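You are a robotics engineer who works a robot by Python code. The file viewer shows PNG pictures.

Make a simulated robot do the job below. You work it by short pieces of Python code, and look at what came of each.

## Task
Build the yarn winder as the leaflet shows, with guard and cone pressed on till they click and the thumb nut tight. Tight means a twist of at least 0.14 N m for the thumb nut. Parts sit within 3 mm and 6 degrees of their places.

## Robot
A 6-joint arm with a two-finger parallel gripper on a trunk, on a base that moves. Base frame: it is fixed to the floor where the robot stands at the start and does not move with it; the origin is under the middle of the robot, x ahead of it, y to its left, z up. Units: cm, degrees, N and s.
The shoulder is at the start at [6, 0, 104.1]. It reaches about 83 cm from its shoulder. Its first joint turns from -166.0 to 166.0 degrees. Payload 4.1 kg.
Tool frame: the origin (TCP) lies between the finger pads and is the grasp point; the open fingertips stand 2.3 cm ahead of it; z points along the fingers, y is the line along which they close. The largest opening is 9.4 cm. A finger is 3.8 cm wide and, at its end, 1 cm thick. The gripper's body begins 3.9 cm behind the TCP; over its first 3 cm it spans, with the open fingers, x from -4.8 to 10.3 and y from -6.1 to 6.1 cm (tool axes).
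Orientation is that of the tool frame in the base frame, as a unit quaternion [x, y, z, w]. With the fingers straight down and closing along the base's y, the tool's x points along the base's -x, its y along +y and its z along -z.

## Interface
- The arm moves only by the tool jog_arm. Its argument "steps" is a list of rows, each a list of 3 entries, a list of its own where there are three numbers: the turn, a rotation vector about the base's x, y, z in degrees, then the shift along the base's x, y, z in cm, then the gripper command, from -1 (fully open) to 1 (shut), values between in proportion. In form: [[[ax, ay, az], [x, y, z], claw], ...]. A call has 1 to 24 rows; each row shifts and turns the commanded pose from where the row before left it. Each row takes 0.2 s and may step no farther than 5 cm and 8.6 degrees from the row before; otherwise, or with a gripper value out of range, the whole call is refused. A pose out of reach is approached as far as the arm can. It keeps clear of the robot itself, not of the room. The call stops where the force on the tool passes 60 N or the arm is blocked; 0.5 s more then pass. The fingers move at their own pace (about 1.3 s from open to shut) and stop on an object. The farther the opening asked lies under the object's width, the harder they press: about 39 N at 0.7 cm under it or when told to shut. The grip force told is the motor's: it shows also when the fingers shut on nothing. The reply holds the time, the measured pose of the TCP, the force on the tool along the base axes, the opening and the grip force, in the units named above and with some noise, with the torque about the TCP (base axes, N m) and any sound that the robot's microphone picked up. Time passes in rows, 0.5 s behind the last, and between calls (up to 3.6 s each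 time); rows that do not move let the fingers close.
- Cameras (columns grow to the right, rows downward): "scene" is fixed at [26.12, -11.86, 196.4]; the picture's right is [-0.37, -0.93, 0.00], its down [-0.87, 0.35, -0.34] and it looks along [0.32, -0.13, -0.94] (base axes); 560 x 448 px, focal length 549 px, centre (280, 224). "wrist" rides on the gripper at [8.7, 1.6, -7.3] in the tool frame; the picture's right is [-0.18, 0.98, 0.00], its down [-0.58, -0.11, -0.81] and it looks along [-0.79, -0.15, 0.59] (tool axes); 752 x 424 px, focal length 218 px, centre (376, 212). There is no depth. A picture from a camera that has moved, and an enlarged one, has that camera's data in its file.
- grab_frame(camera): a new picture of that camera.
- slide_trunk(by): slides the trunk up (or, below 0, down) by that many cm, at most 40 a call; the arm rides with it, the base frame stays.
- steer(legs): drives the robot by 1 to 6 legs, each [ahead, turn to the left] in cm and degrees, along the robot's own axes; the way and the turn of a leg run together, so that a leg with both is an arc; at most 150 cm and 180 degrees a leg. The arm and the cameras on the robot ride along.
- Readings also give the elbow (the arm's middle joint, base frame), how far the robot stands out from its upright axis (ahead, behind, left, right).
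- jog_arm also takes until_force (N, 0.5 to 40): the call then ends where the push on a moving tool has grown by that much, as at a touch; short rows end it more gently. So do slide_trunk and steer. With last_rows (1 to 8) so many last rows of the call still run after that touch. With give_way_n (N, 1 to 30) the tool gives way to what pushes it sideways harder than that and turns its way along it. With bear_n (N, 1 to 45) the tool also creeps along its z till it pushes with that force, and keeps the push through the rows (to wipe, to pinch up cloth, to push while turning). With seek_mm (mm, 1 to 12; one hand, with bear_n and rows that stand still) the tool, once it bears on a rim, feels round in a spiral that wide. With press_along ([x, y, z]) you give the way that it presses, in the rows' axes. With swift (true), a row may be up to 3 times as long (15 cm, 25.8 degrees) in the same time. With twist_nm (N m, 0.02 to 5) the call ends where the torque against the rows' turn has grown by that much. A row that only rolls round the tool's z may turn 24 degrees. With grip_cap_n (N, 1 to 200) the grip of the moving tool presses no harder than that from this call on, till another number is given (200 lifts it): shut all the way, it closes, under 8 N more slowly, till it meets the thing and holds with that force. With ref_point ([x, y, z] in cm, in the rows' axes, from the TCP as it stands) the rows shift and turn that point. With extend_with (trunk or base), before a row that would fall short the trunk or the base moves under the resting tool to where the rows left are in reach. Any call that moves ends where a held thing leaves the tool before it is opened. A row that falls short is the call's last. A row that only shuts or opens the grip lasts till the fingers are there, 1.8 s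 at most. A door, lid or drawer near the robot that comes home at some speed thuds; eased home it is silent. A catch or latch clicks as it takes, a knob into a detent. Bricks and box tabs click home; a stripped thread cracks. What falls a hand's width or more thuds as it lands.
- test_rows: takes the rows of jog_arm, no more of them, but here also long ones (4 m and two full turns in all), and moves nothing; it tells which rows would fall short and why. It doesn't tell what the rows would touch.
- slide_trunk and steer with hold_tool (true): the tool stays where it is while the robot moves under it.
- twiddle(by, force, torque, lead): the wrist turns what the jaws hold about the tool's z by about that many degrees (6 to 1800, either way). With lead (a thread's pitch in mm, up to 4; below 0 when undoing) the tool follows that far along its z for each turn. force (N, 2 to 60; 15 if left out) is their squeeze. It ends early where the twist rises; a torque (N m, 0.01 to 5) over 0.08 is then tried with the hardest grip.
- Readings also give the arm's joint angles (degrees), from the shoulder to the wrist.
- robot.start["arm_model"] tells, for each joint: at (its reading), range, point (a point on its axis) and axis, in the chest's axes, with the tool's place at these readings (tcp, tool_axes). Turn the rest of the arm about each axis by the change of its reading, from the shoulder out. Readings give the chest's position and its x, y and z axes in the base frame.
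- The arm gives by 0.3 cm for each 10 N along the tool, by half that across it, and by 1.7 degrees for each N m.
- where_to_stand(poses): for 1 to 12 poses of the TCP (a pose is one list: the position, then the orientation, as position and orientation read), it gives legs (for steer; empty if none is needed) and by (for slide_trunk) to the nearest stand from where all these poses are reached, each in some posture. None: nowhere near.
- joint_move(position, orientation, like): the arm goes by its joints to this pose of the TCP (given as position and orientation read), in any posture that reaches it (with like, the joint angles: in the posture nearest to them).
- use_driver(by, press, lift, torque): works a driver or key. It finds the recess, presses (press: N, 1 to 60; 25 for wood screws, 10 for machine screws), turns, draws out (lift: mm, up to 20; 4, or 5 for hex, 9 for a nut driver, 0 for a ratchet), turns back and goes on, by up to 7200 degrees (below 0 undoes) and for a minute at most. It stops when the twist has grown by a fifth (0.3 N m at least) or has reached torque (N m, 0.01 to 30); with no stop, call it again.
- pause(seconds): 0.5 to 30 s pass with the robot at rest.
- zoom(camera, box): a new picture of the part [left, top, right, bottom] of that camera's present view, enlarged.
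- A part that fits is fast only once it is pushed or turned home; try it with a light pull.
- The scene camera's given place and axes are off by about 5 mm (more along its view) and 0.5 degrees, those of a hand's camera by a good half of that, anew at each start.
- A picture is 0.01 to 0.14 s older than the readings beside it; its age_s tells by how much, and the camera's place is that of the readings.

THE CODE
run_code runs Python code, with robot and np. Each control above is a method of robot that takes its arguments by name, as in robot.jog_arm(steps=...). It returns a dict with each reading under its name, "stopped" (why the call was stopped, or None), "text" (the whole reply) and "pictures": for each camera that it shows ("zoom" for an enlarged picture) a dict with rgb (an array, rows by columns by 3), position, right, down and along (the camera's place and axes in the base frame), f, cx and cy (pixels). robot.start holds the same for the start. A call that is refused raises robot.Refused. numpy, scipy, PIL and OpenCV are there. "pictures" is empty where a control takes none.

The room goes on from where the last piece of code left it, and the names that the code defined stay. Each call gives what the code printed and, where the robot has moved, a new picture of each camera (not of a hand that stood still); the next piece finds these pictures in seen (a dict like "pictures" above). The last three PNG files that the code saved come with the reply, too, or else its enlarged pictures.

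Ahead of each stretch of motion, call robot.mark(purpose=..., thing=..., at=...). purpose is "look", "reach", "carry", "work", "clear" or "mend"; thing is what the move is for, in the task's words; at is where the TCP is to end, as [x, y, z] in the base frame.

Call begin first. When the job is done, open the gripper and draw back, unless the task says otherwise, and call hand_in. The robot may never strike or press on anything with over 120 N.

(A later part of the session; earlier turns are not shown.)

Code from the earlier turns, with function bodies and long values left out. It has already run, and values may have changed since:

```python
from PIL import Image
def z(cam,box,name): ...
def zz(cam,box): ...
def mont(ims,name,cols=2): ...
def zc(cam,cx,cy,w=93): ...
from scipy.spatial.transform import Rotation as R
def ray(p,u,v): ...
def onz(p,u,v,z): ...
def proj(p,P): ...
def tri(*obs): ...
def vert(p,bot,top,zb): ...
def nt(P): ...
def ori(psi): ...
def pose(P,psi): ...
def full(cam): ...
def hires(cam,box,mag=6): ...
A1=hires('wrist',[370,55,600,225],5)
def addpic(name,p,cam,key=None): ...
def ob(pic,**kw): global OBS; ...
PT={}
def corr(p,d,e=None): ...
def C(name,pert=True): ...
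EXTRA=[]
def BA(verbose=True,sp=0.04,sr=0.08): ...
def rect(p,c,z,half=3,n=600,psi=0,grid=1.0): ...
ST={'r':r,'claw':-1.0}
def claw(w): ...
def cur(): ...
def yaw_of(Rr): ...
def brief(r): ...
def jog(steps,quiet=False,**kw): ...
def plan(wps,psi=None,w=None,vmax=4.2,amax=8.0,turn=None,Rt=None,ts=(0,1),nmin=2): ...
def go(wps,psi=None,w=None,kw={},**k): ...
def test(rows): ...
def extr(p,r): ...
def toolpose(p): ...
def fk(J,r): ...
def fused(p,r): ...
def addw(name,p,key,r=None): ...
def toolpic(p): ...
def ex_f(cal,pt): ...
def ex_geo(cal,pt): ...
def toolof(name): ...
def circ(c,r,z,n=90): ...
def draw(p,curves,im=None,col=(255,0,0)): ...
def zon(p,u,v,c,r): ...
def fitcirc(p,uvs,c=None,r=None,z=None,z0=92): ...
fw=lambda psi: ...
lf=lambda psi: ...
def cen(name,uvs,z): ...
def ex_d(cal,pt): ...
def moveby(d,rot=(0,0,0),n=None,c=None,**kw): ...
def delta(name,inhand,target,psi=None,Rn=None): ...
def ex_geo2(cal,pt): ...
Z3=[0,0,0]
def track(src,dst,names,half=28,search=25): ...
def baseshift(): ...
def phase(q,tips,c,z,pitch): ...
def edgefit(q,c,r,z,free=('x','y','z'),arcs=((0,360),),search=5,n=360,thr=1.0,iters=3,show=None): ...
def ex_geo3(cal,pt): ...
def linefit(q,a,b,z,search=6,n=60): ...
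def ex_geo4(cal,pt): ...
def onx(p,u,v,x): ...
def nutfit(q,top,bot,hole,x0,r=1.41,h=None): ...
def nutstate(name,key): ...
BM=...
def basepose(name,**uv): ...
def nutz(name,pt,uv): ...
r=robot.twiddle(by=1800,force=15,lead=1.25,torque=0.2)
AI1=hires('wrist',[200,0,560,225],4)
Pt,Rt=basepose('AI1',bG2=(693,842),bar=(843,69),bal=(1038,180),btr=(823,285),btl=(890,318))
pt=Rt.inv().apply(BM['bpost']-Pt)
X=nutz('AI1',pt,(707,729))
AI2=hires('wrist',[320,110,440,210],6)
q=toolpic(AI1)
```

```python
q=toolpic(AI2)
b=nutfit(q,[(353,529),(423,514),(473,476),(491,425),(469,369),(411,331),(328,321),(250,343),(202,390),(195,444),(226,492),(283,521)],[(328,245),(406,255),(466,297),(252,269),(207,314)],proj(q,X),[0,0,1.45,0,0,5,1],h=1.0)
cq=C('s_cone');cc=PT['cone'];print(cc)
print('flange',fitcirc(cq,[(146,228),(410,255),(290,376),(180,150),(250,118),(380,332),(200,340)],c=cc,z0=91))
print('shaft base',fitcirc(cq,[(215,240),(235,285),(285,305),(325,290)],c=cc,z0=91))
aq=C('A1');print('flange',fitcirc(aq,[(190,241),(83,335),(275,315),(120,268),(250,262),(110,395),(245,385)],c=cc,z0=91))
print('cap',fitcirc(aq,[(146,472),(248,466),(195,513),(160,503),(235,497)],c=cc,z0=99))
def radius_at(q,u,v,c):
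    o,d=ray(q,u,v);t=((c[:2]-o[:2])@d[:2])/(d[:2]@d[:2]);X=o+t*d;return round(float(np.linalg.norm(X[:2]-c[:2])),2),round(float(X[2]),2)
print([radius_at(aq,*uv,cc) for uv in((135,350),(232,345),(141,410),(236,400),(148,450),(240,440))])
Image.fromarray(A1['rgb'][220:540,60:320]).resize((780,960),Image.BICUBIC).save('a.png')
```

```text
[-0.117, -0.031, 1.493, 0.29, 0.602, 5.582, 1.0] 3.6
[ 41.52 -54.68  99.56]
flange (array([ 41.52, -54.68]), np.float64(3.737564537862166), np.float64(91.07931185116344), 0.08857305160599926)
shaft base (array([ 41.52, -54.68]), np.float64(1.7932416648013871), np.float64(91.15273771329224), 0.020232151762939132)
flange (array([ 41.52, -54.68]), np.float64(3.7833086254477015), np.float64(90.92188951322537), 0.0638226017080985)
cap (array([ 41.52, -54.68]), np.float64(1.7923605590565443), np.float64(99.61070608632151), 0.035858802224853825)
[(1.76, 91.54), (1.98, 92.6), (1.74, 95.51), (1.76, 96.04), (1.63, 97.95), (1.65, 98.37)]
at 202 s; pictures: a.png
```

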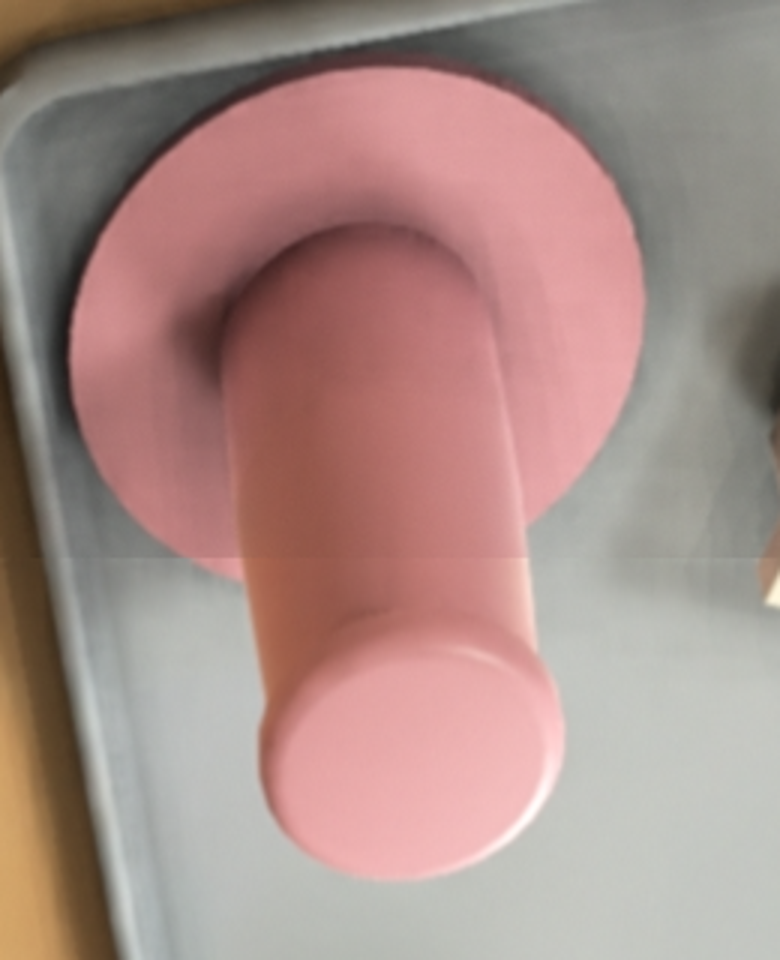

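```python
ST['claw']=claw(4.25)
P=PT['cone'];robot.mark(purpose='reach',thing='cone',at=[P[0],P[1],97.5])
p0,_=cur()
rows=plan([(p0[0],p0[1],102.5),(69,-9,105),(46,-47,106),(P[0],P[1],103.2)],-45,5.6,ts=(.2,.95))
for i in range(3): rows[i][2]=claw(4.25)
print(len(rows));test(rows);r=jog(rows)
AJ1=hires('wrist',[290,30,470,215],5);addw('AJ1',AJ1,'w35');Image.fromarray(AJ1['rgb']).save('a.png')
SG=hires('scene',[55,180,210,250],6);addpic('SG4',SG,'scene','S');Image.fromarray(SG['rgb']).save('b.png')
baseshift()
```

```text
18
every row is in reach
t 206.2 pos [41.56, -54.84, 103.18] psi -45.03 z [-0.0015, -0.0037, -1.0] F [0.7, 0.0, -1.0] Tq [-0.02, 0.03, 0.01] w 5.54 gf 0.2 J [50.2, 21.6, 0.0, 108.5, -0.2, 49.9, -23.8] stopped None
   joints allow a turn about the tool's z of [190.0, -140.0]
base shift px (33 px/cm) [(0, 0, 1.0), (1, 0, 1.0), (1, 3, 1.0), (0, 3, 0.99)]
at 206 s; pictures: scene, wrist, a.png, b.png
```

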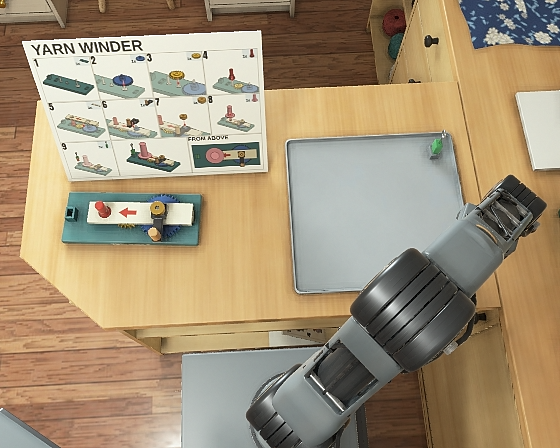

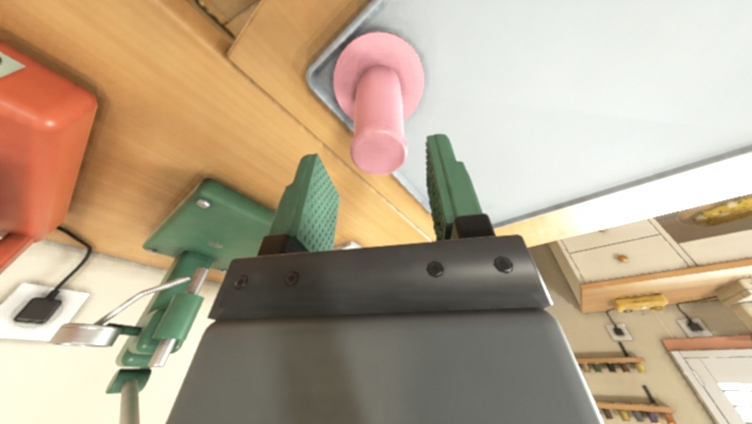

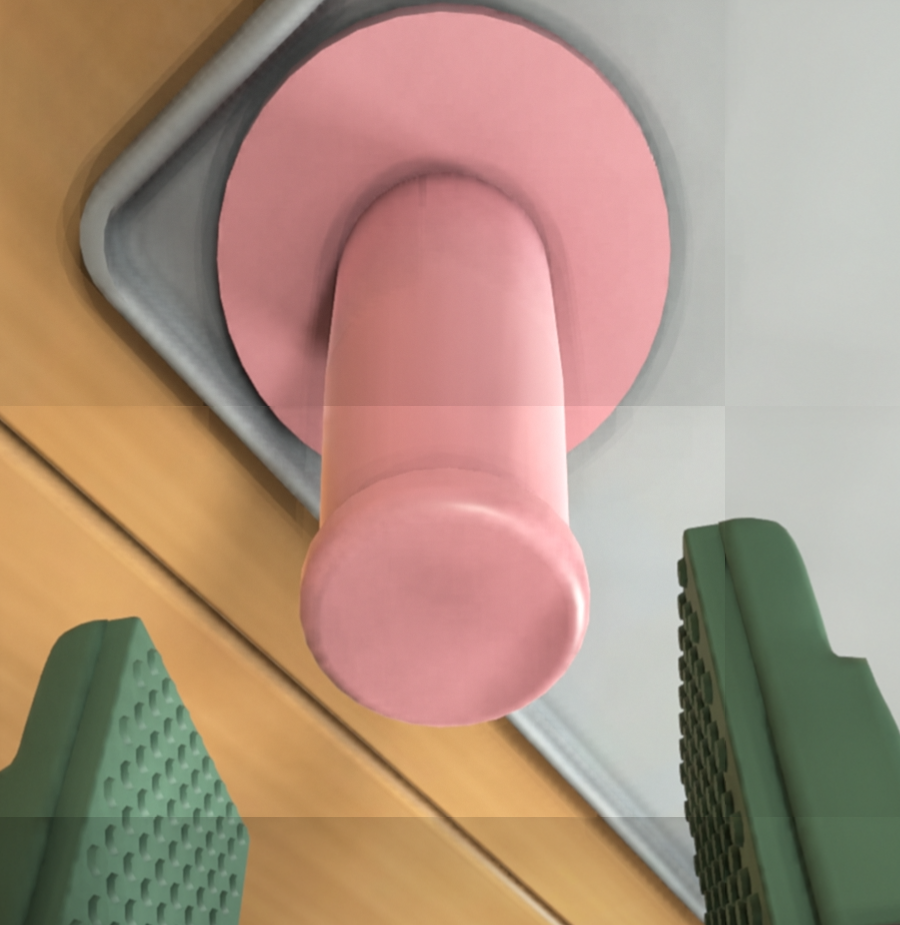

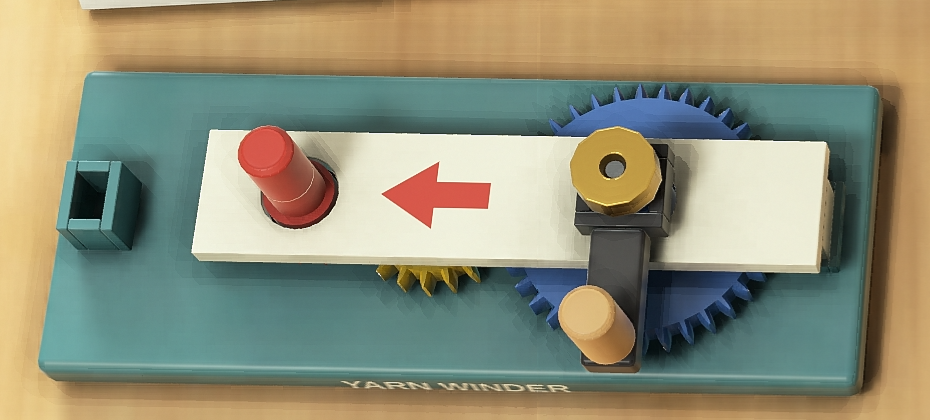

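```python
e0=edgefit(C('s_cone'),cc,3.75,90.95,free=('x','y','r'),search=6,arcs=((-20,250),))
Pt,Rt=toolof('AJ1');q=toolpic(AJ1);ct=Rt.inv().apply(np.array([e0['x'],e0['y'],90.95])-Pt);print(Pt,ct)
e1=edgefit(q,ct,e0['r'],ct[2],free=('x','y','r'),search=10,arcs=((-135,135),))
e2=edgefit(q,ct,e0['r'],ct[2],free=('x','y','z'),search=10,arcs=((-135,135),))
ob('AJ1',cone=(441,620));ob('AJ1',cflange=proj(q,[e1['x'],e1['y'],e1['z']]));ob('s_cone',cflange=proj(C('s_cone'),[e0['x'],e0['y'],e0['z']]))
ea=edgefit(C('A1'),cc,3.75,90.95,free=('x','y','r'),search=6,arcs=((30,290),));ob('A1',cflange=proj(C('A1'),[ea['x'],ea['y'],ea['z']]))
EXTRA.append(lambda cal,pt:list((pt['cone'][:2]-pt['cflange'][:2])/.02))
BA(sp=.07,sr=.1,verbose=['cone','cflange'])
Pt,Rt=toolof('AJ1');print(Pt,Rt.apply([0,0,1]).round(4).tolist(),Rt.inv().apply(PT['cone']-Pt),Rt.inv().apply(PT['cflange']-Pt))
d,rot=delta('AJ1',[0,0,0],[PT['cflange'][0],PT['cflange'][1],97.4]);print(d,rot)
```

```text
{'x': 41.529, 'y': -54.669, 'r': 3.794, 'z': 90.95} n 270 med 0.25
[ 41.54 -54.82 103.22] [ 0.13  0.14 12.27]
{'x': 0.094, 'y': 0.138, 'r': 3.788, 'z': 12.27} n 267 med 0.17
{'x': 0.08, 'y': 0.135, 'r': 3.794, 'z': 12.302} n 267 med 0.17
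{'x': 41.572, 'y': -54.695, 'r': 3.798, 'z': 90.95} n 260 med 0.23
wrist [ 0.04 -0.11  0.09  0.08 -0.31 -0.07] +- [0.02 0.03 0.04 0.07 0.06 0.05]
scene [ 0.    0.33  0.37  0.06 -0.02 -0.07] +- [0.21 0.24 0.08 0.13 0.11 0.04]
cone [ 41.53 -54.68  99.54] +- [0.05 0.05 0.09] 3
cflange [ 41.53 -54.68  90.99] +- [0.05 0.05 0.13] 3
[ 41.54 -54.81 103.23] [-0.0021, -0.0034, -1.0] [0.11 0.09 3.68] [ 0.11  0.13 12.24]
[-0.01  0.13 -5.83] [ 0.19 -0.12 -0.  ]
at 206 s; pictures: none, as the robot has not moved
```

```python
c=claw(4.8)
jog([[rot*.8,[d[0],d[1],-1.5],c],[Z3,[0,0,-2.0],c],[Z3,[0,0,-1.5],c],[Z3,[0,0,d[2]+5.0],c]],quiet=True)
r=jog([[Z3,Z3,1]])
AK1=hires('wrist',[290,40,470,250],5);addw('AK1',AK1,'w36');Image.fromarray(AK1['rgb']).save('a.png')
q=toolpic(AK1);e2=edgefit(q,(0,0),3.794,6.45,free=('x','y','z'),search=12,arcs=((-95,95),))
```

```text
t 208.4 pos [41.42, -54.62, 97.33] psi -44.56 z [-0.0014, 0.0071, -1.0] F [-0.7, 0.4, 0.7] Tq [0.01, 0.01, -0.02] w 3.38 gf 39.0 J [50.3, 28.1, 0.0, 110.4, 0.2, 41.7, -24.7] stopped None
   mean force [0.09, 0.45, 0.18]
   joints allow a turn about the tool's z of [190.0, -140.0]
{'x': -0.073, 'y': -0.013, 'r': 3.794, 'z': 6.491} n 182 med 0.28
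at 208 s; pictures: scene, wrist, a.png
```

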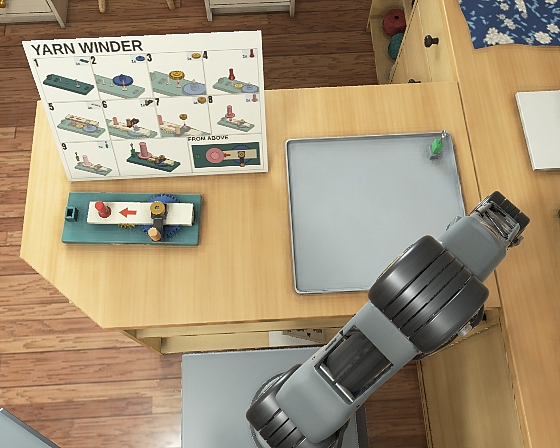

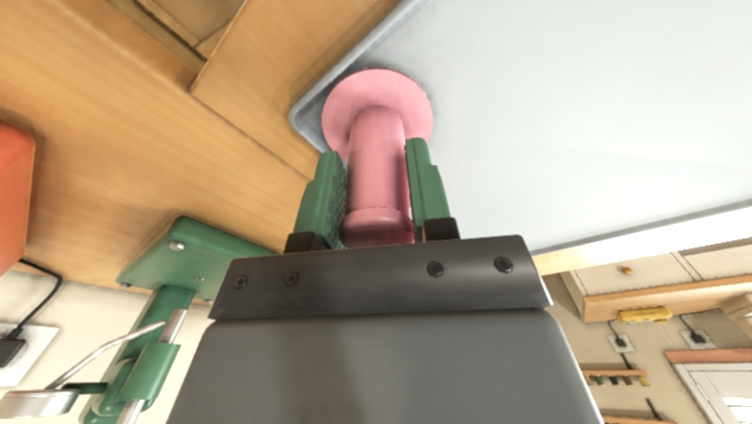

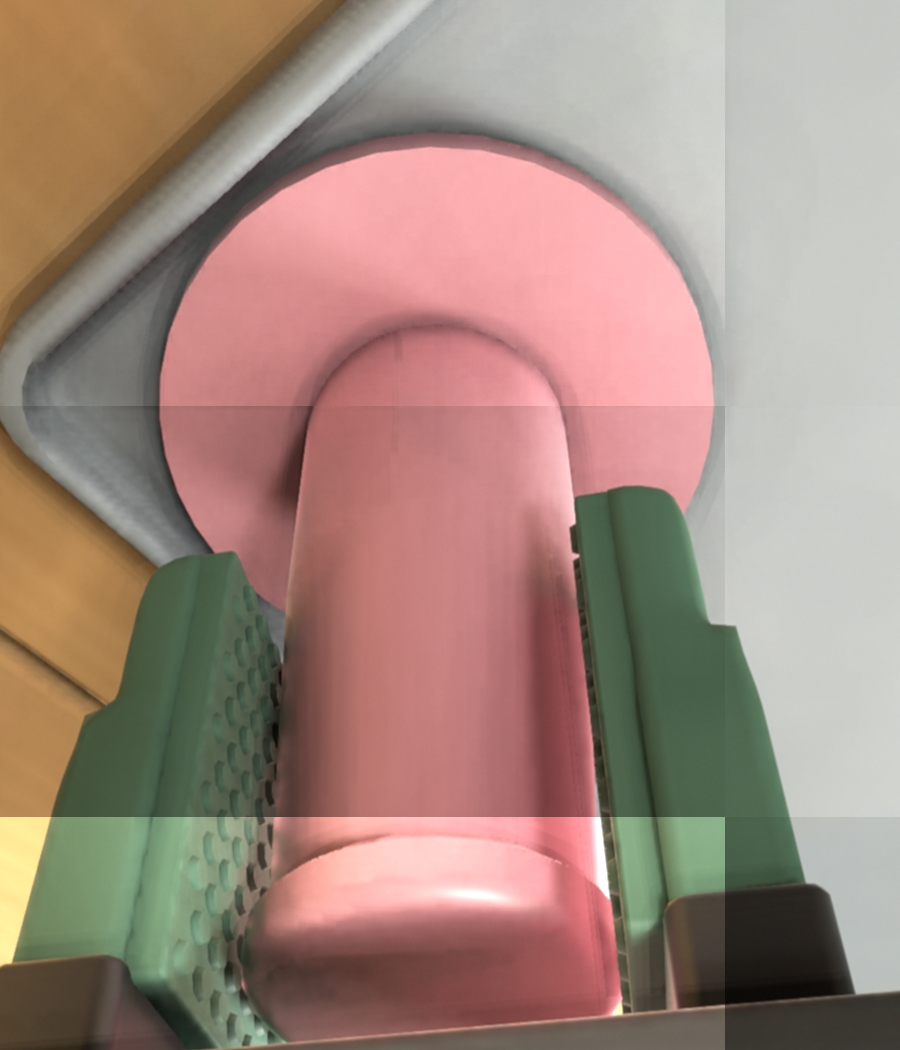

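```python
P=BM['rpost']+np.array([-.03,0,0]);robot.mark(purpose='carry',thing='cone',at=[P[0],P[1],101.3])
p0,_=cur()
rows=plan([(p0[0]+.1,p0[1]+.1,101.5),(45,-49,107),(62,-15,108.5),(74.5,3.5,108.2),(P[0],P[1],105.7)],-24,ts=(.15,.9))
print(len(rows));test(rows);r=jog(rows)
AL1=hires('wrist',[130,20,530,200],4);addw('AL1',AL1,'w37');Image.fromarray(AL1['rgb']).save('a.png')
AL2=hires('wrist',[290,40,470,250],5)
q=toolpic(AL2);e2=edgefit(q,(-.07,0),3.794,6.49,free=('x','y','z'),search=8,arcs=((-95,95),))
print(np.abs(AL2['rgb'][830:1040,240:630].astype(int)-AK1['rgb'][830:1040,240:630]).mean());mont([AK1['rgb'][::2,::2],AL2['rgb'][::2,::2]],'b.png')
q=C('AL1');print({k:proj(q,BM[k]) for k in('bat','bar','bal','btr','btl','bG1','bG2','so1','so2','so3','so4')})
```

```text
21
every row is in reach
t 213.0 pos [76.24, 5.67, 105.86] psi -24.49 z [0.0043, 0.0011, -1.0] F [1.1, -0.6, -0.8] Tq [-0.01, 0.03, 0.01] w 3.38 gf 39.0 J [-40.9, 37.4, 0.0, 78.0, -0.2, 64.4, 46.6] stopped None
   joints allow a turn about the tool's z of [120.0, -210.0]
{'x': -0.082, 'y': -0.015, 'r': 3.794, 'z': 6.497} n 177 med 0.28
47.396410256410256
{'bat': array([857.16, 312.5 ]), 'bar': array([753.34, 273.61]), 'bal': array([798.06, 382.61]), 'btr': array([689.75, 328.64]), 'btl': array([708.7 , 368.92]), 'bG1': array([196.82, 359.11]), 'bG2': array([351.12, 516.53]), 'so1': array([1294.95,  125.01]), 'so2': array([1399.74,  100.25]), 'so3': array([1382.04,  239.41]), 'so4': array([1289.33,  260.21])}
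at 213 s; pictures: scene, wrist, a.png, b.png
```

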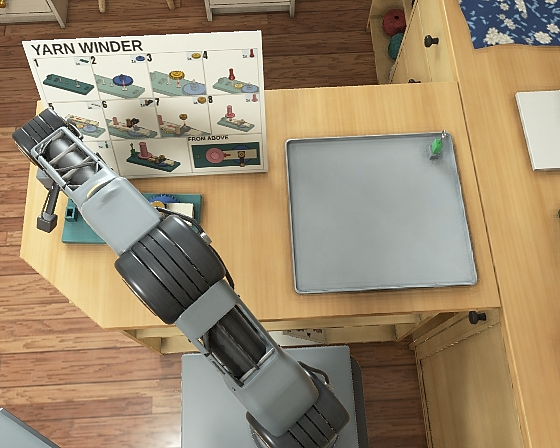

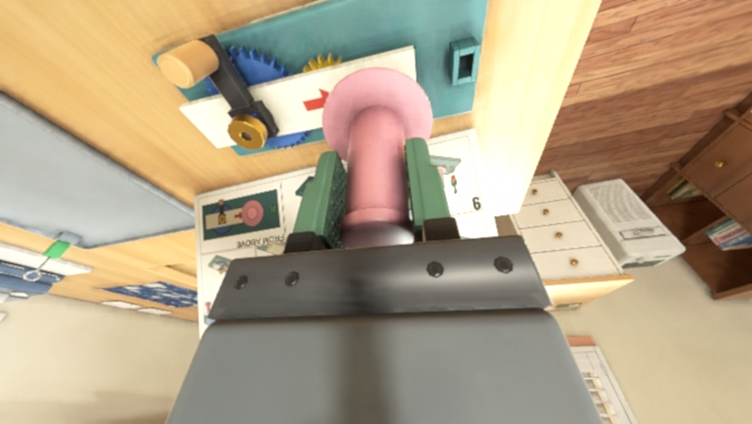

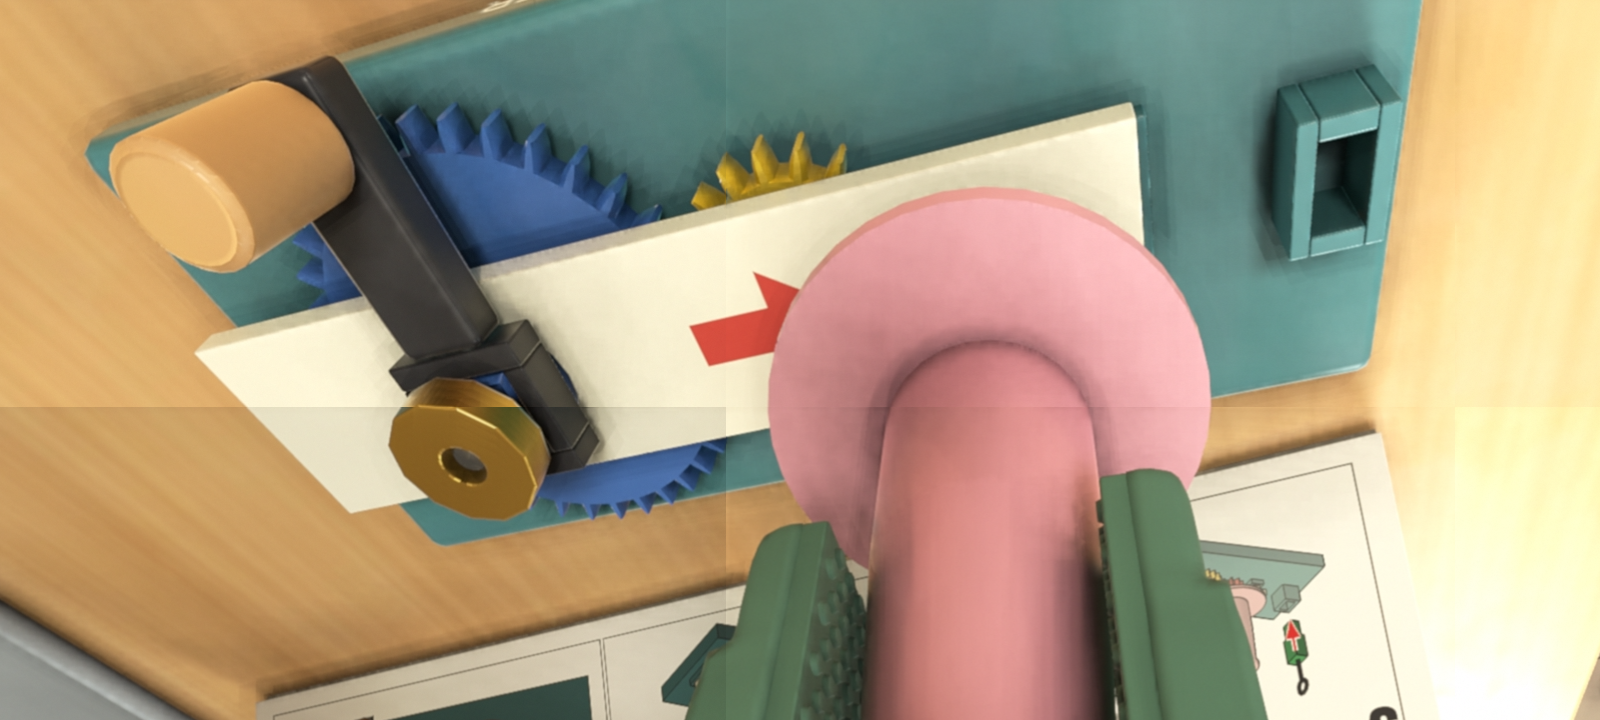

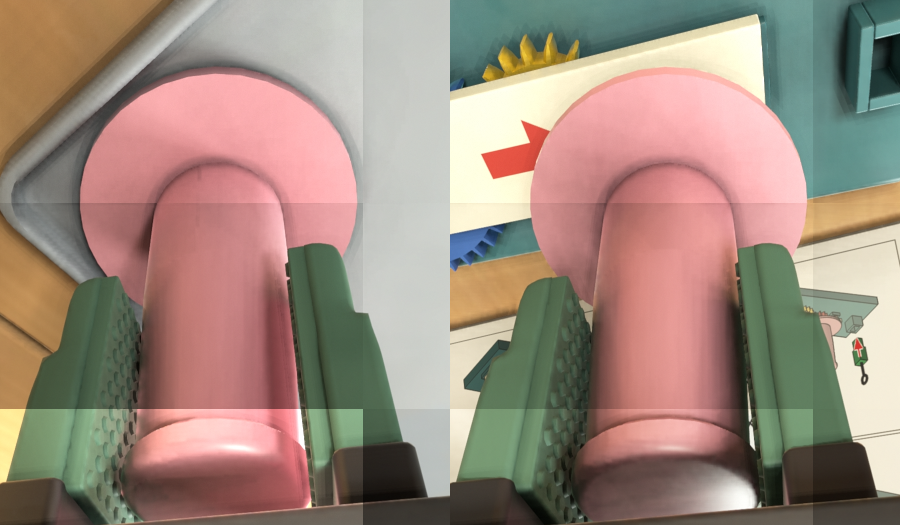

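```python
Pt,Rt=basepose('AL1',bG1=(195,353),bG2=(350,513),bar=(753,271),btr=(689,326),btl=(709,366),bG4=(1136,117),so1=(1296,124),so2=(1402,100),so3=(1384,239),so4=(1291,260))
print('tcp',Pt,yaw_of(Rt),Rt.apply([0,0,1]).round(4).tolist(),'spindle in tool',Rt.inv().apply(BM['bred']-Pt),Rt.inv().apply(BM['rpost']-Pt),BM['bred'],BM['rpost'])
Pk,Rk=toolof('AK1');print('cone axis in tool',Rk.inv().apply([0,0,-1]).round(4).tolist(),toolpose(AK1)[1].apply([0,0,1]).round(4).tolist())
```

```text
resid px 1.7 [ 0.   -0.05  0.   -0.05  0.02  0.22]
tcp [ 76.26   5.62 105.87] -24.240922392592125 [0.0054, -0.0007, -1.0] spindle in tool [ 0.26 -0.04  7.78] [ 0.32 -0.09 10.43] [76.05  5.69 98.09] [75.98  5.67 95.44]
cone axis in tool [-0.0045, -0.0035, 1.0] [-0.0, 0.0042, -1.0]
at 213 s; pictures: none, as the robot has not moved
```

```python
Rn=R.from_rotvec([.0015,.0025,0])*ori(-24.24)
tg=(BM['bred']+BM['rpost'])/2
d,rot=delta('AL1',[-.06,-.015,6.9],[tg[0],tg[1],98.09],Rn=Rn);print(d,rot)
c=ST['claw']
rows=[[rot,[d[0],d[1],-.3],c]]+[[Z3,[0,0,-.2],c]]*5+[[Z3,[0,0,-.4],c]]*6+[[Z3,[0,0,-.15],c]]*10
r=jog(rows,until_force=7)
AM1=hires('wrist',[130,40,530,220],4);addw('AM1',AM1,'w38');Image.fromarray(AM1['rgb']).save('a.png')
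```

```text
[-0.27  0.08 -0.88] [0.13 0.45 0.  ]
t 217.7 pos [75.83, 5.63, 101.26] psi -24.37 z [-0.0015, 0.0024, -1.0] F [0.4, 0.3, 0.3] Tq [0.03, -0.04, -0.01] w 3.38 gf 39.1 J [-41.1, 40.5, 0.0, 81.0, 0.2, 58.6, 46.6] stopped stopped in row 21: the force on the tool changed by as much as was asked; the commanded pose now lies on the row's line, as far along as the tool got
   joints allow a turn about the tool's z of [120.0, -220.0]
   heard snap
   stopped in row 21 the force on the tool changed by as much as was asked; the commanded pose now lies on the row's line, as far along as the tool got
at 218 s; pictures: scene, wrist, a.png
```

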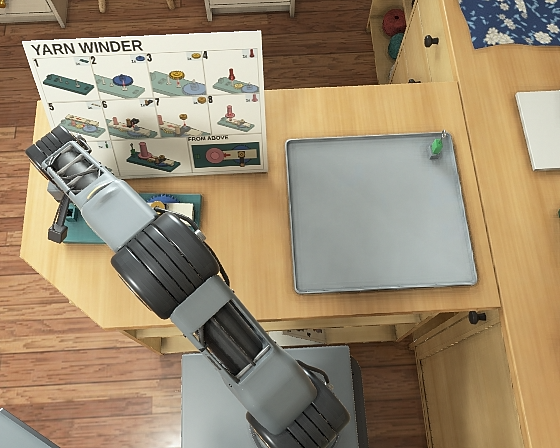

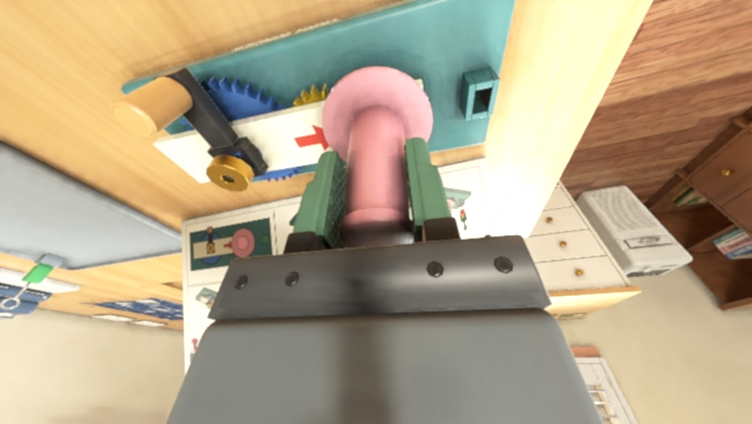

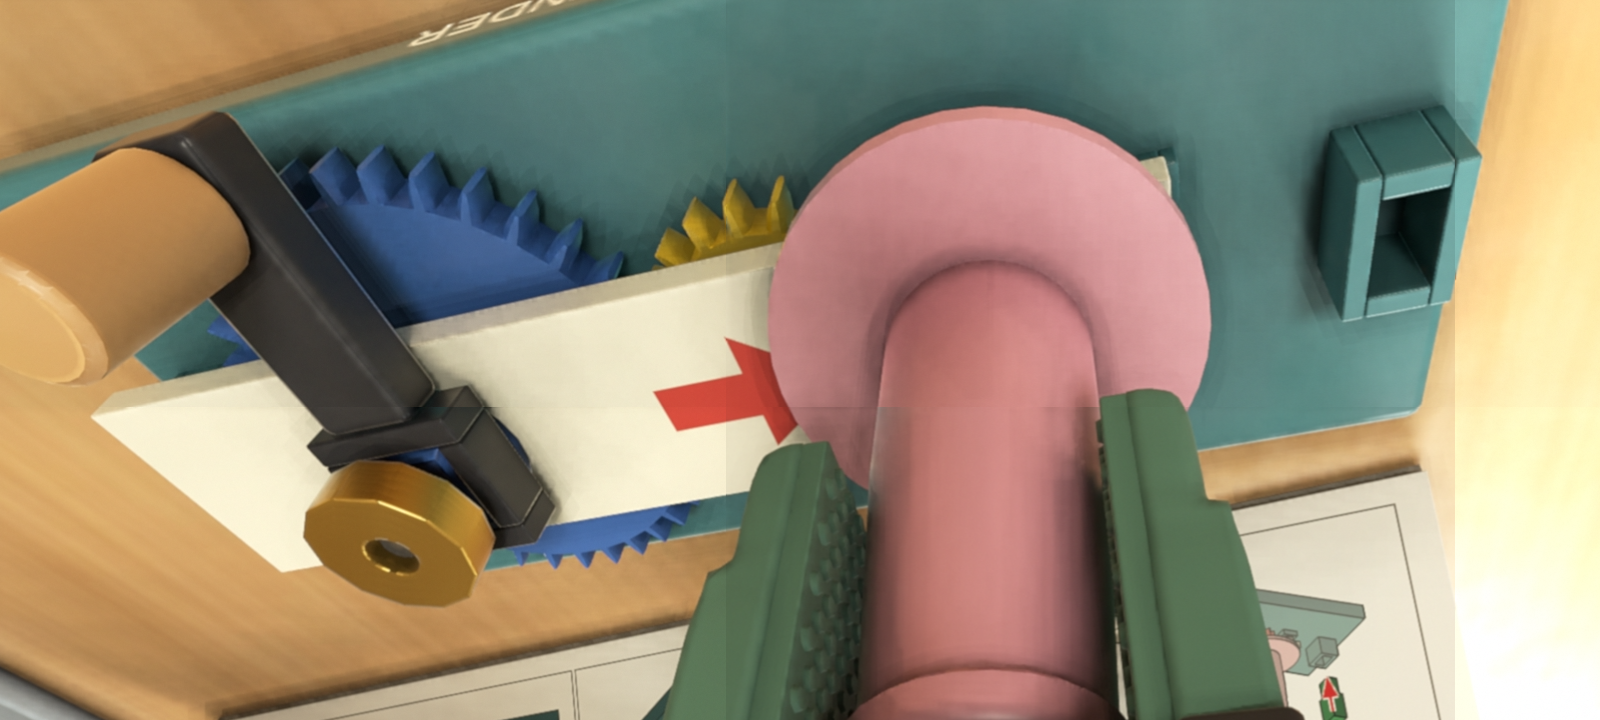

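```python
robot.mark(purpose='work',thing='cone',at=[75.9,5.65,101.25])
r=jog([[Z3,[0,0,-.1],c]]*10,until_force=16)
r=jog([[Z3,[0,0,.12],c]]*5+[[Z3,[0,0,.07],c]]*10,until_force=2.5)
AN1=hires('wrist',[130,40,530,220],4);addw('AN1',AN1,'w39');Image.fromarray(AN1['rgb']).save('a.png')
```

```text
t 220.2 pos [75.81, 5.61, 101.26] psi -24.37 z [-0.0011, 0.0043, -1.0] F [0.3, -0.3, 1.2] Tq [0.02, -0.04, -0.01] w 3.38 gf 39.6 J [-41.1, 40.4, 0.0, 81.0, 0.2, 58.5, 46.5] stopped stopped in row 10: the force on the tool changed by as much as was asked; the commanded pose now lies on the row's line, as far along as the tool got
   joints allow a turn about the tool's z of [120.0, -220.0]
   stopped in row 10 the force on the tool changed by as much as was asked; the commanded pose now lies on the row's line, as far along as the tool got
t 222.3 pos [75.84, 5.74, 101.95] psi -24.37 z [-0.0015, 0.0024, -1.0] F [-0.2, 0.8, 0.1] Tq [0.0, -0.05, -0.03] w 3.38 gf 38.5 J [-41.1, 40.1, 0.0, 80.6, 0.2, 59.3, 46.6] stopped stopped in row 8: the force on the tool changed by as much as was asked; the commanded pose now lies on the row's line, as far along as the tool got
   joints allow a turn about the tool's z of [120.0, -220.0]
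   stopped in row 8 the force on the tool changed by as much as was asked; the commanded pose now lies on the row's line, as far along as the tool got
at 222 s; pictures: scene, wrist, a.png
```

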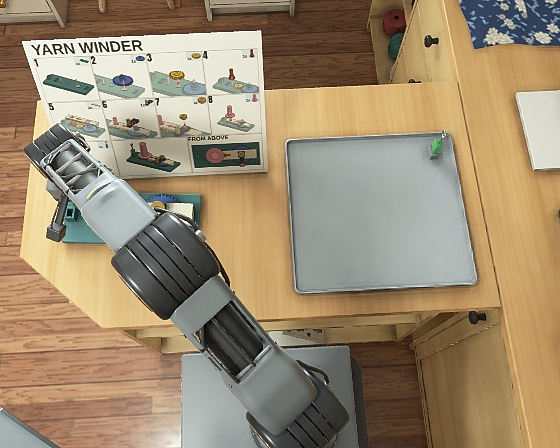

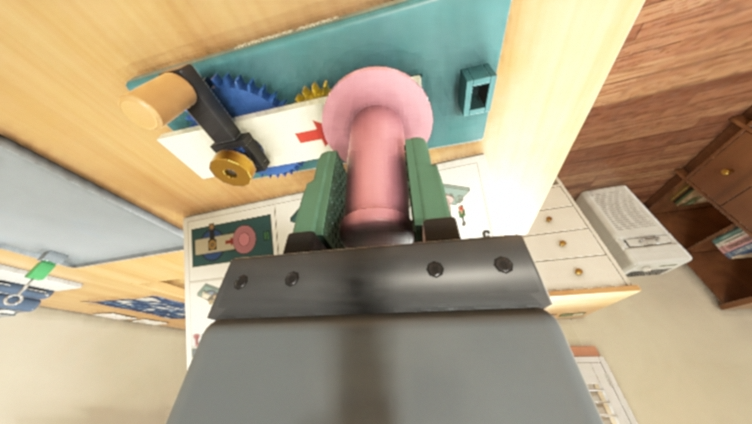

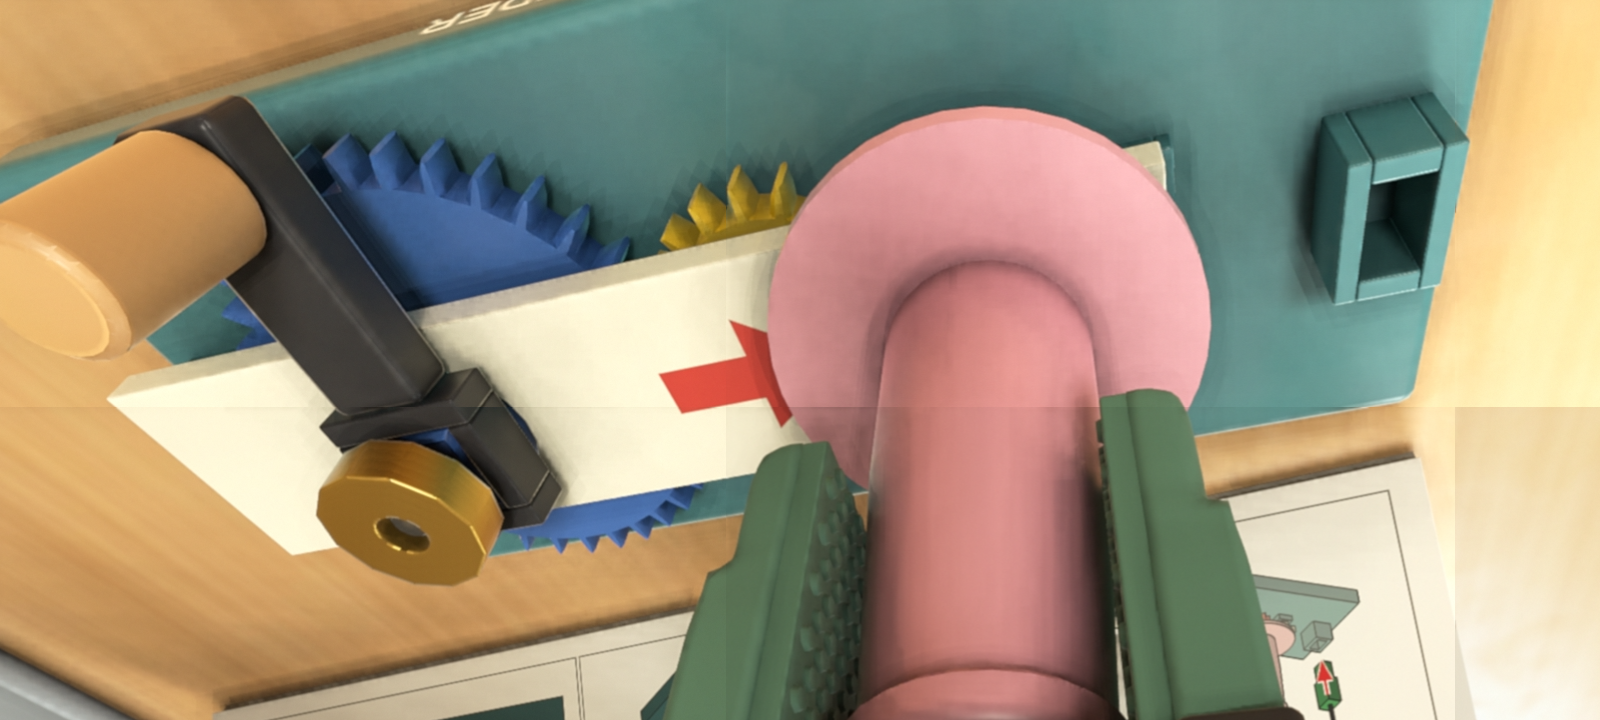

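```python
r=jog([[Z3,[0,0,-.15],c]]*3+[[Z3,[0,0,-.1],c]]*8,until_force=6)
g=PT['guide'];print(g)
def zv(q,u,v,c):
    o,d=ray(q,u,v);t=((c[:2]-o[:2])@d[:2])/(d[:2]@d[:2]);X=o+t*d;return X.round(2).tolist()
print('ring centre',zv(C('C2'),517,968,g),zv(C('D2'),467,830,g),zv(C('O2'),201,524,g),zv(C('s_guide'),336,79,g))
print('ring top',zv(C('C2'),497,1026,g),zv(C('D2'),447,885,g))
gq=C('s_guide')
mont([rect(gq,g,g[2],2,psi=-20,grid=.5),rect(gq,g,92.3,2,psi=-20,grid=.5),rect(C('C2'),g,g[2],2,psi=-20,grid=.5),rect(C('SG4'),np.mean([BM[k] for k in('so1','so2','so3','so4')],0),93.7,2,psi=-22.7,grid=.5)],'a.png')
Image.fromarray(zc('scene',81,153,22)['rgb']).save('b.png')
```

```text
t 224.7 pos [75.82, 5.71, 101.25] psi -24.37 z [-0.0015, 0.0024, -1.0] F [0.5, 0.3, 1.0] Tq [-0.01, -0.01, -0.03] w 3.38 gf 38.8 J [-41.0, 40.4, 0.0, 81.0, 0.2, 58.6, 46.5] stopped stopped in row 9: the force on the tool changed by as much as was asked; the commanded pose now lies on the row's line, as far along as the tool got
   joints allow a turn about the tool's z of [120.0, -220.0]
   stopped in row 9 the force on the tool changed by as much as was asked; the commanded pose now lies on the row's line, as far along as the tool got
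[ 64.64 -62.57  95.53]
ring centre [64.6, -62.58, 99.14] [64.57, -62.59, 99.14] [64.62, -62.58, 99.02] [64.62, -62.59, 99.11]
ring top [64.68, -62.56, 100.05] [64.63, -62.57, 100.03]
at 225 s; pictures: scene, wrist, a.png, b.png
```

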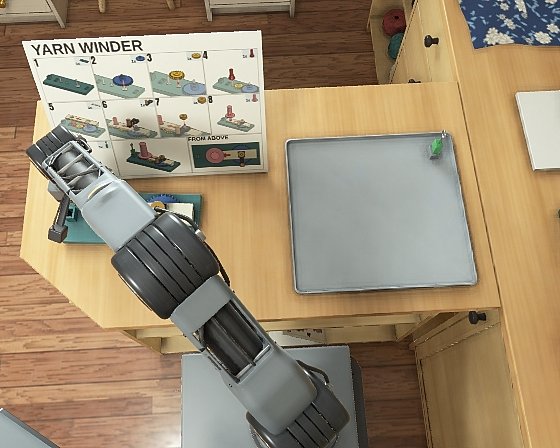

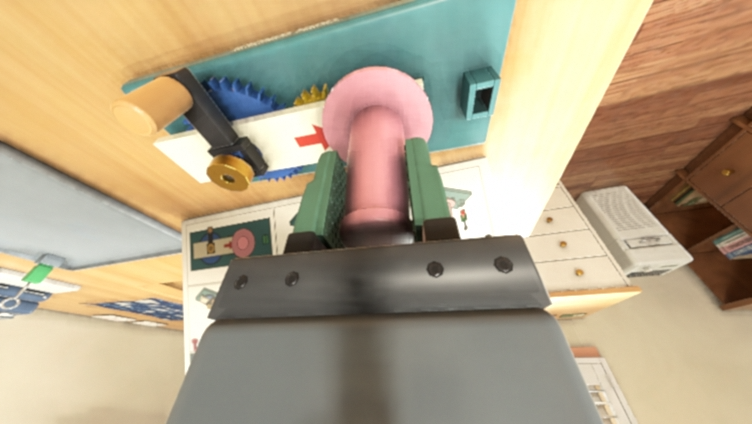

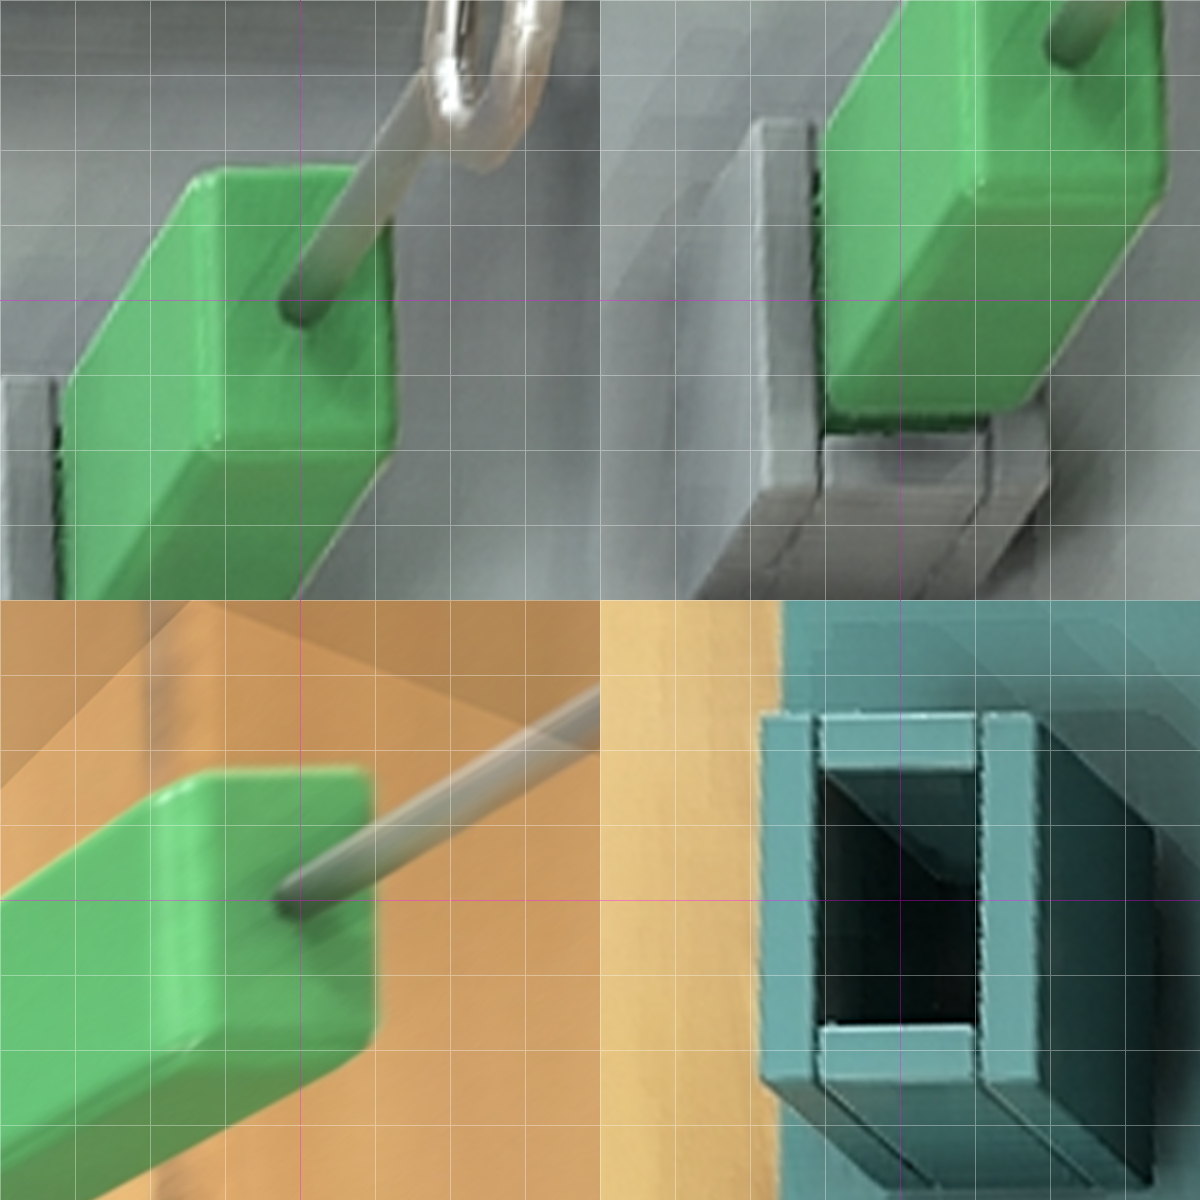

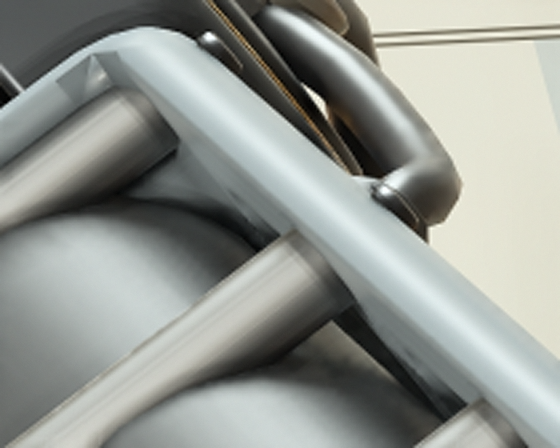

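```python
robot.mark(purpose='clear',thing='cone',at=[75.8,5.7,107])
jog([[Z3,Z3,claw(5.2)]],quiet=True)
GP=-109.0;tg=g-0.7*fw(GP)
robot.mark(purpose='reach',thing='yarn guide',at=[tg[0],tg[1],96.55])
p0,_=cur()
rows=plan([(p0[0],p0[1],106.5),(73,1,108.3),(64,-40,107),(tg[0]-.2,tg[1]+1,104.2),(tg[0],tg[1],100.3)],GP,4.2,ts=(.2,.9))
for i in range(4): rows[i][2]=claw(5.2)
print(len(rows));test(rows);r=jog(rows)
AO1=hires('wrist',[310,80,450,240],6);addw('AO1',AO1,'w40');Image.fromarray(AO1['rgb']).save('a.png')
SG=hires('scene',[55,165,210,250],6);addpic('SG5',SG,'scene','S');Image.fromarray(SG['rgb']).save('b.png')
baseshift()
```

```text
21
every row is in reach
t 230.1 pos [64.8, -62.04, 100.38] psi -109.12 z [-0.0039, 0.0021, -1.0] F [-0.5, -0.5, 0.4] Tq [-0.02, -0.03, 0.01] w 4.22 gf 0.0 J [32.0, 57.3, 0.0, 52.3, 0.0, 70.7, 58.3] stopped None
   joints allow a turn about the tool's z of [110.0, -230.0]
base shift px (33 px/cm) [(0, 0, 1.0), (1, 0, 1.0), (1, 3, 1.0), (0, 3, 0.99)]
at 230 s; pictures: scene, wrist, a.png, b.png
```

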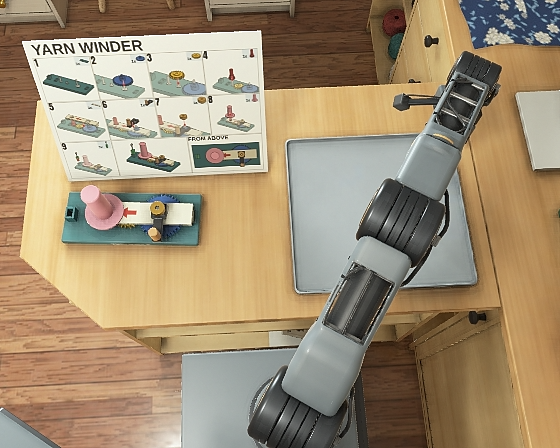

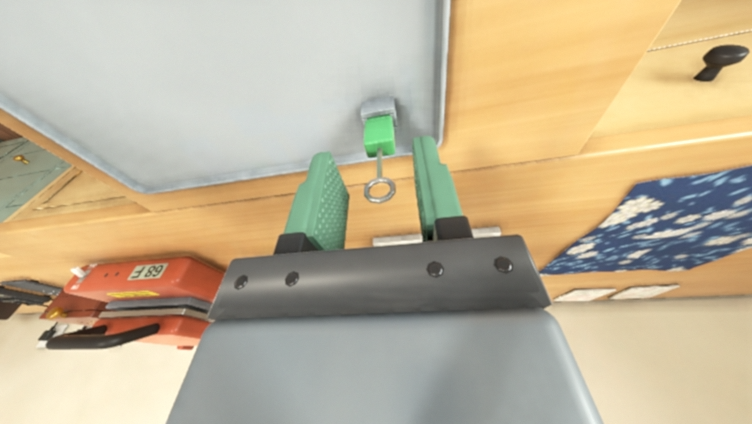

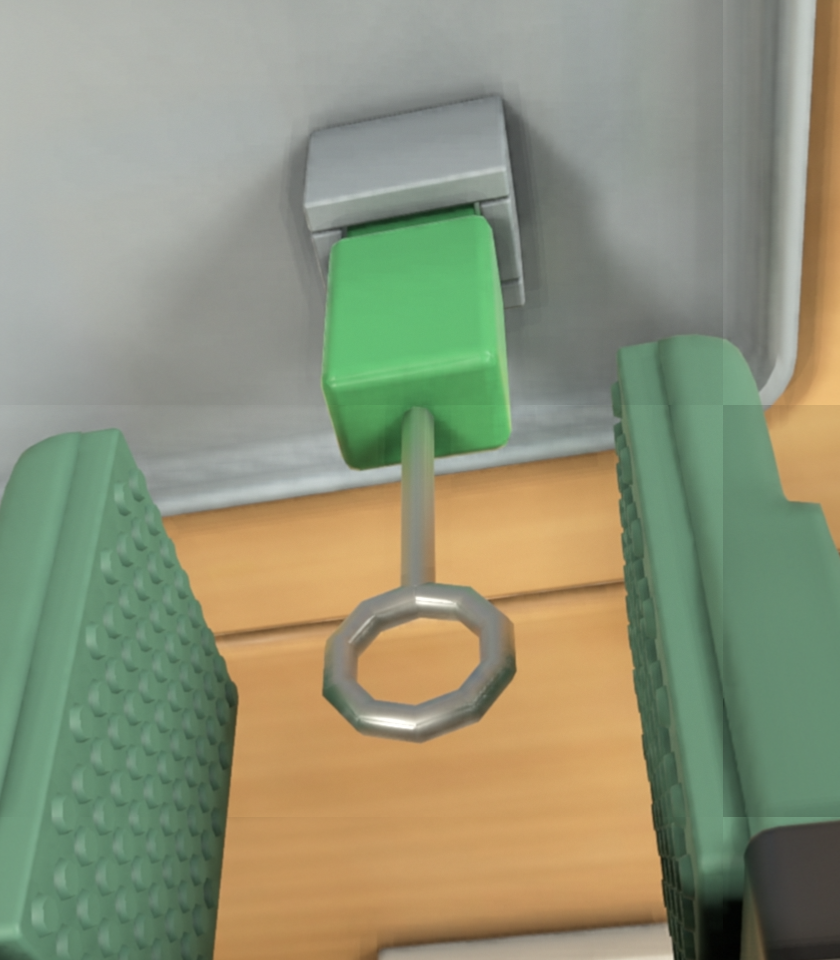

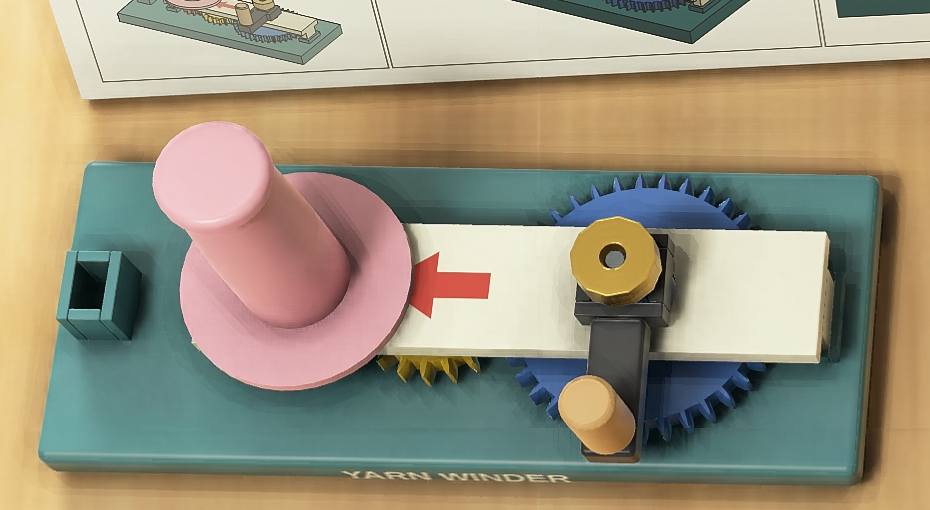

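```python
ob('AO1',guide=(417,416),ring=(419,660),st1=(305,205),st2=(507,167))
ob('C2',ring=(517,968),st1=(655,583),st2=(754,657));ob('D2',st1=(598,473),st2=(693,523));ob('O2',ring=(201,524));ob('s_guide',ring=(336,79),st1=(245,228),st2=(233,157))
ob('I1',st1=(656,752),st2=(670,845))
BA(sp=.07,sr=.1,verbose=['guide','ring','st1','st2'])
Pt,Rt=toolof('AO1');print('tcp',Pt,yaw_of(Rt),Rt.apply([0,0,1]).round(4).tolist())
for k in('guide','ring','st1','st2'): print(k,Rt.inv().apply(PT[k]-Pt))
q=toolpic(AO1);zg=Rt.inv().apply(PT['guide']-Pt)[2]
linefit(q,(335,384),(490,357),zg+.05);linefit(q,(360,469),(498,447),zg+.03);linefit(q,(325,395),(345,458),zg+.08);linefit(q,(507,370),(511,425),zg+.08)
linefit(q,(312,203),(500,168),Rt.inv().apply(PT['st1']-Pt)[2])
gx=Rt.inv().apply(PT['guide']-Pt)[0]
print('body bottom',onx(q,410,228,gx+.7),'stand foot',onx(q,405,112,gx+.93))
```

```text
wrist [ 0.04 -0.11  0.1   0.1  -0.32 -0.08] +- [0.02 0.03 0.04 0.07 0.05 0.05]
scene [-0.08  0.36  0.35  0.08  0.02 -0.06] +- [0.2  0.23 0.08 0.12 0.1  0.04]
guide [ 64.65 -62.56  95.52] +- [0.04 0.05 0.06] 6
ring [ 64.63 -62.64  99.08] +- [0.04 0.05 0.06] 4
st1 [ 63.8  -61.29  92.29] +- [0.04 0.04 0.06] 5
st2 [ 66.14 -62.09  92.27] +- [0.04 0.04 0.06] 5
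  big ('D2', 'st1', 598.0, 473.0) [ 0.4  -2.21]
tcp [ 64.78 -62.06 100.43] -109.12285168424027 [-0.0034, 0.0026, -1.0]
guide [-0.52  0.06  4.91]
ring [-0.6   0.05  1.35]
st1 [ 0.4  -1.15  8.15]
st2 [0.41 1.33 8.16]
[0.016, -0.754, 4.959] [0.01, 0.965, 4.959] ang 90.20
[-1.153, -0.726, 4.939] [-1.136, 0.897, 4.939] ang 89.42
[-0.087, -0.898, 4.989] [-0.987, -0.898, 4.989] ang 180.00
[-0.137, 1.134, 4.989] [-0.868, 1.045, 4.989] ang 6.93
[0.345, -1.068, 8.146] [0.361, 1.252, 8.146] ang 89.59
body bottom [0.18 0.11 7.58] stand foot [0.41 0.09 9.92]
at 230 s; pictures: none, as the robot has not moved
```

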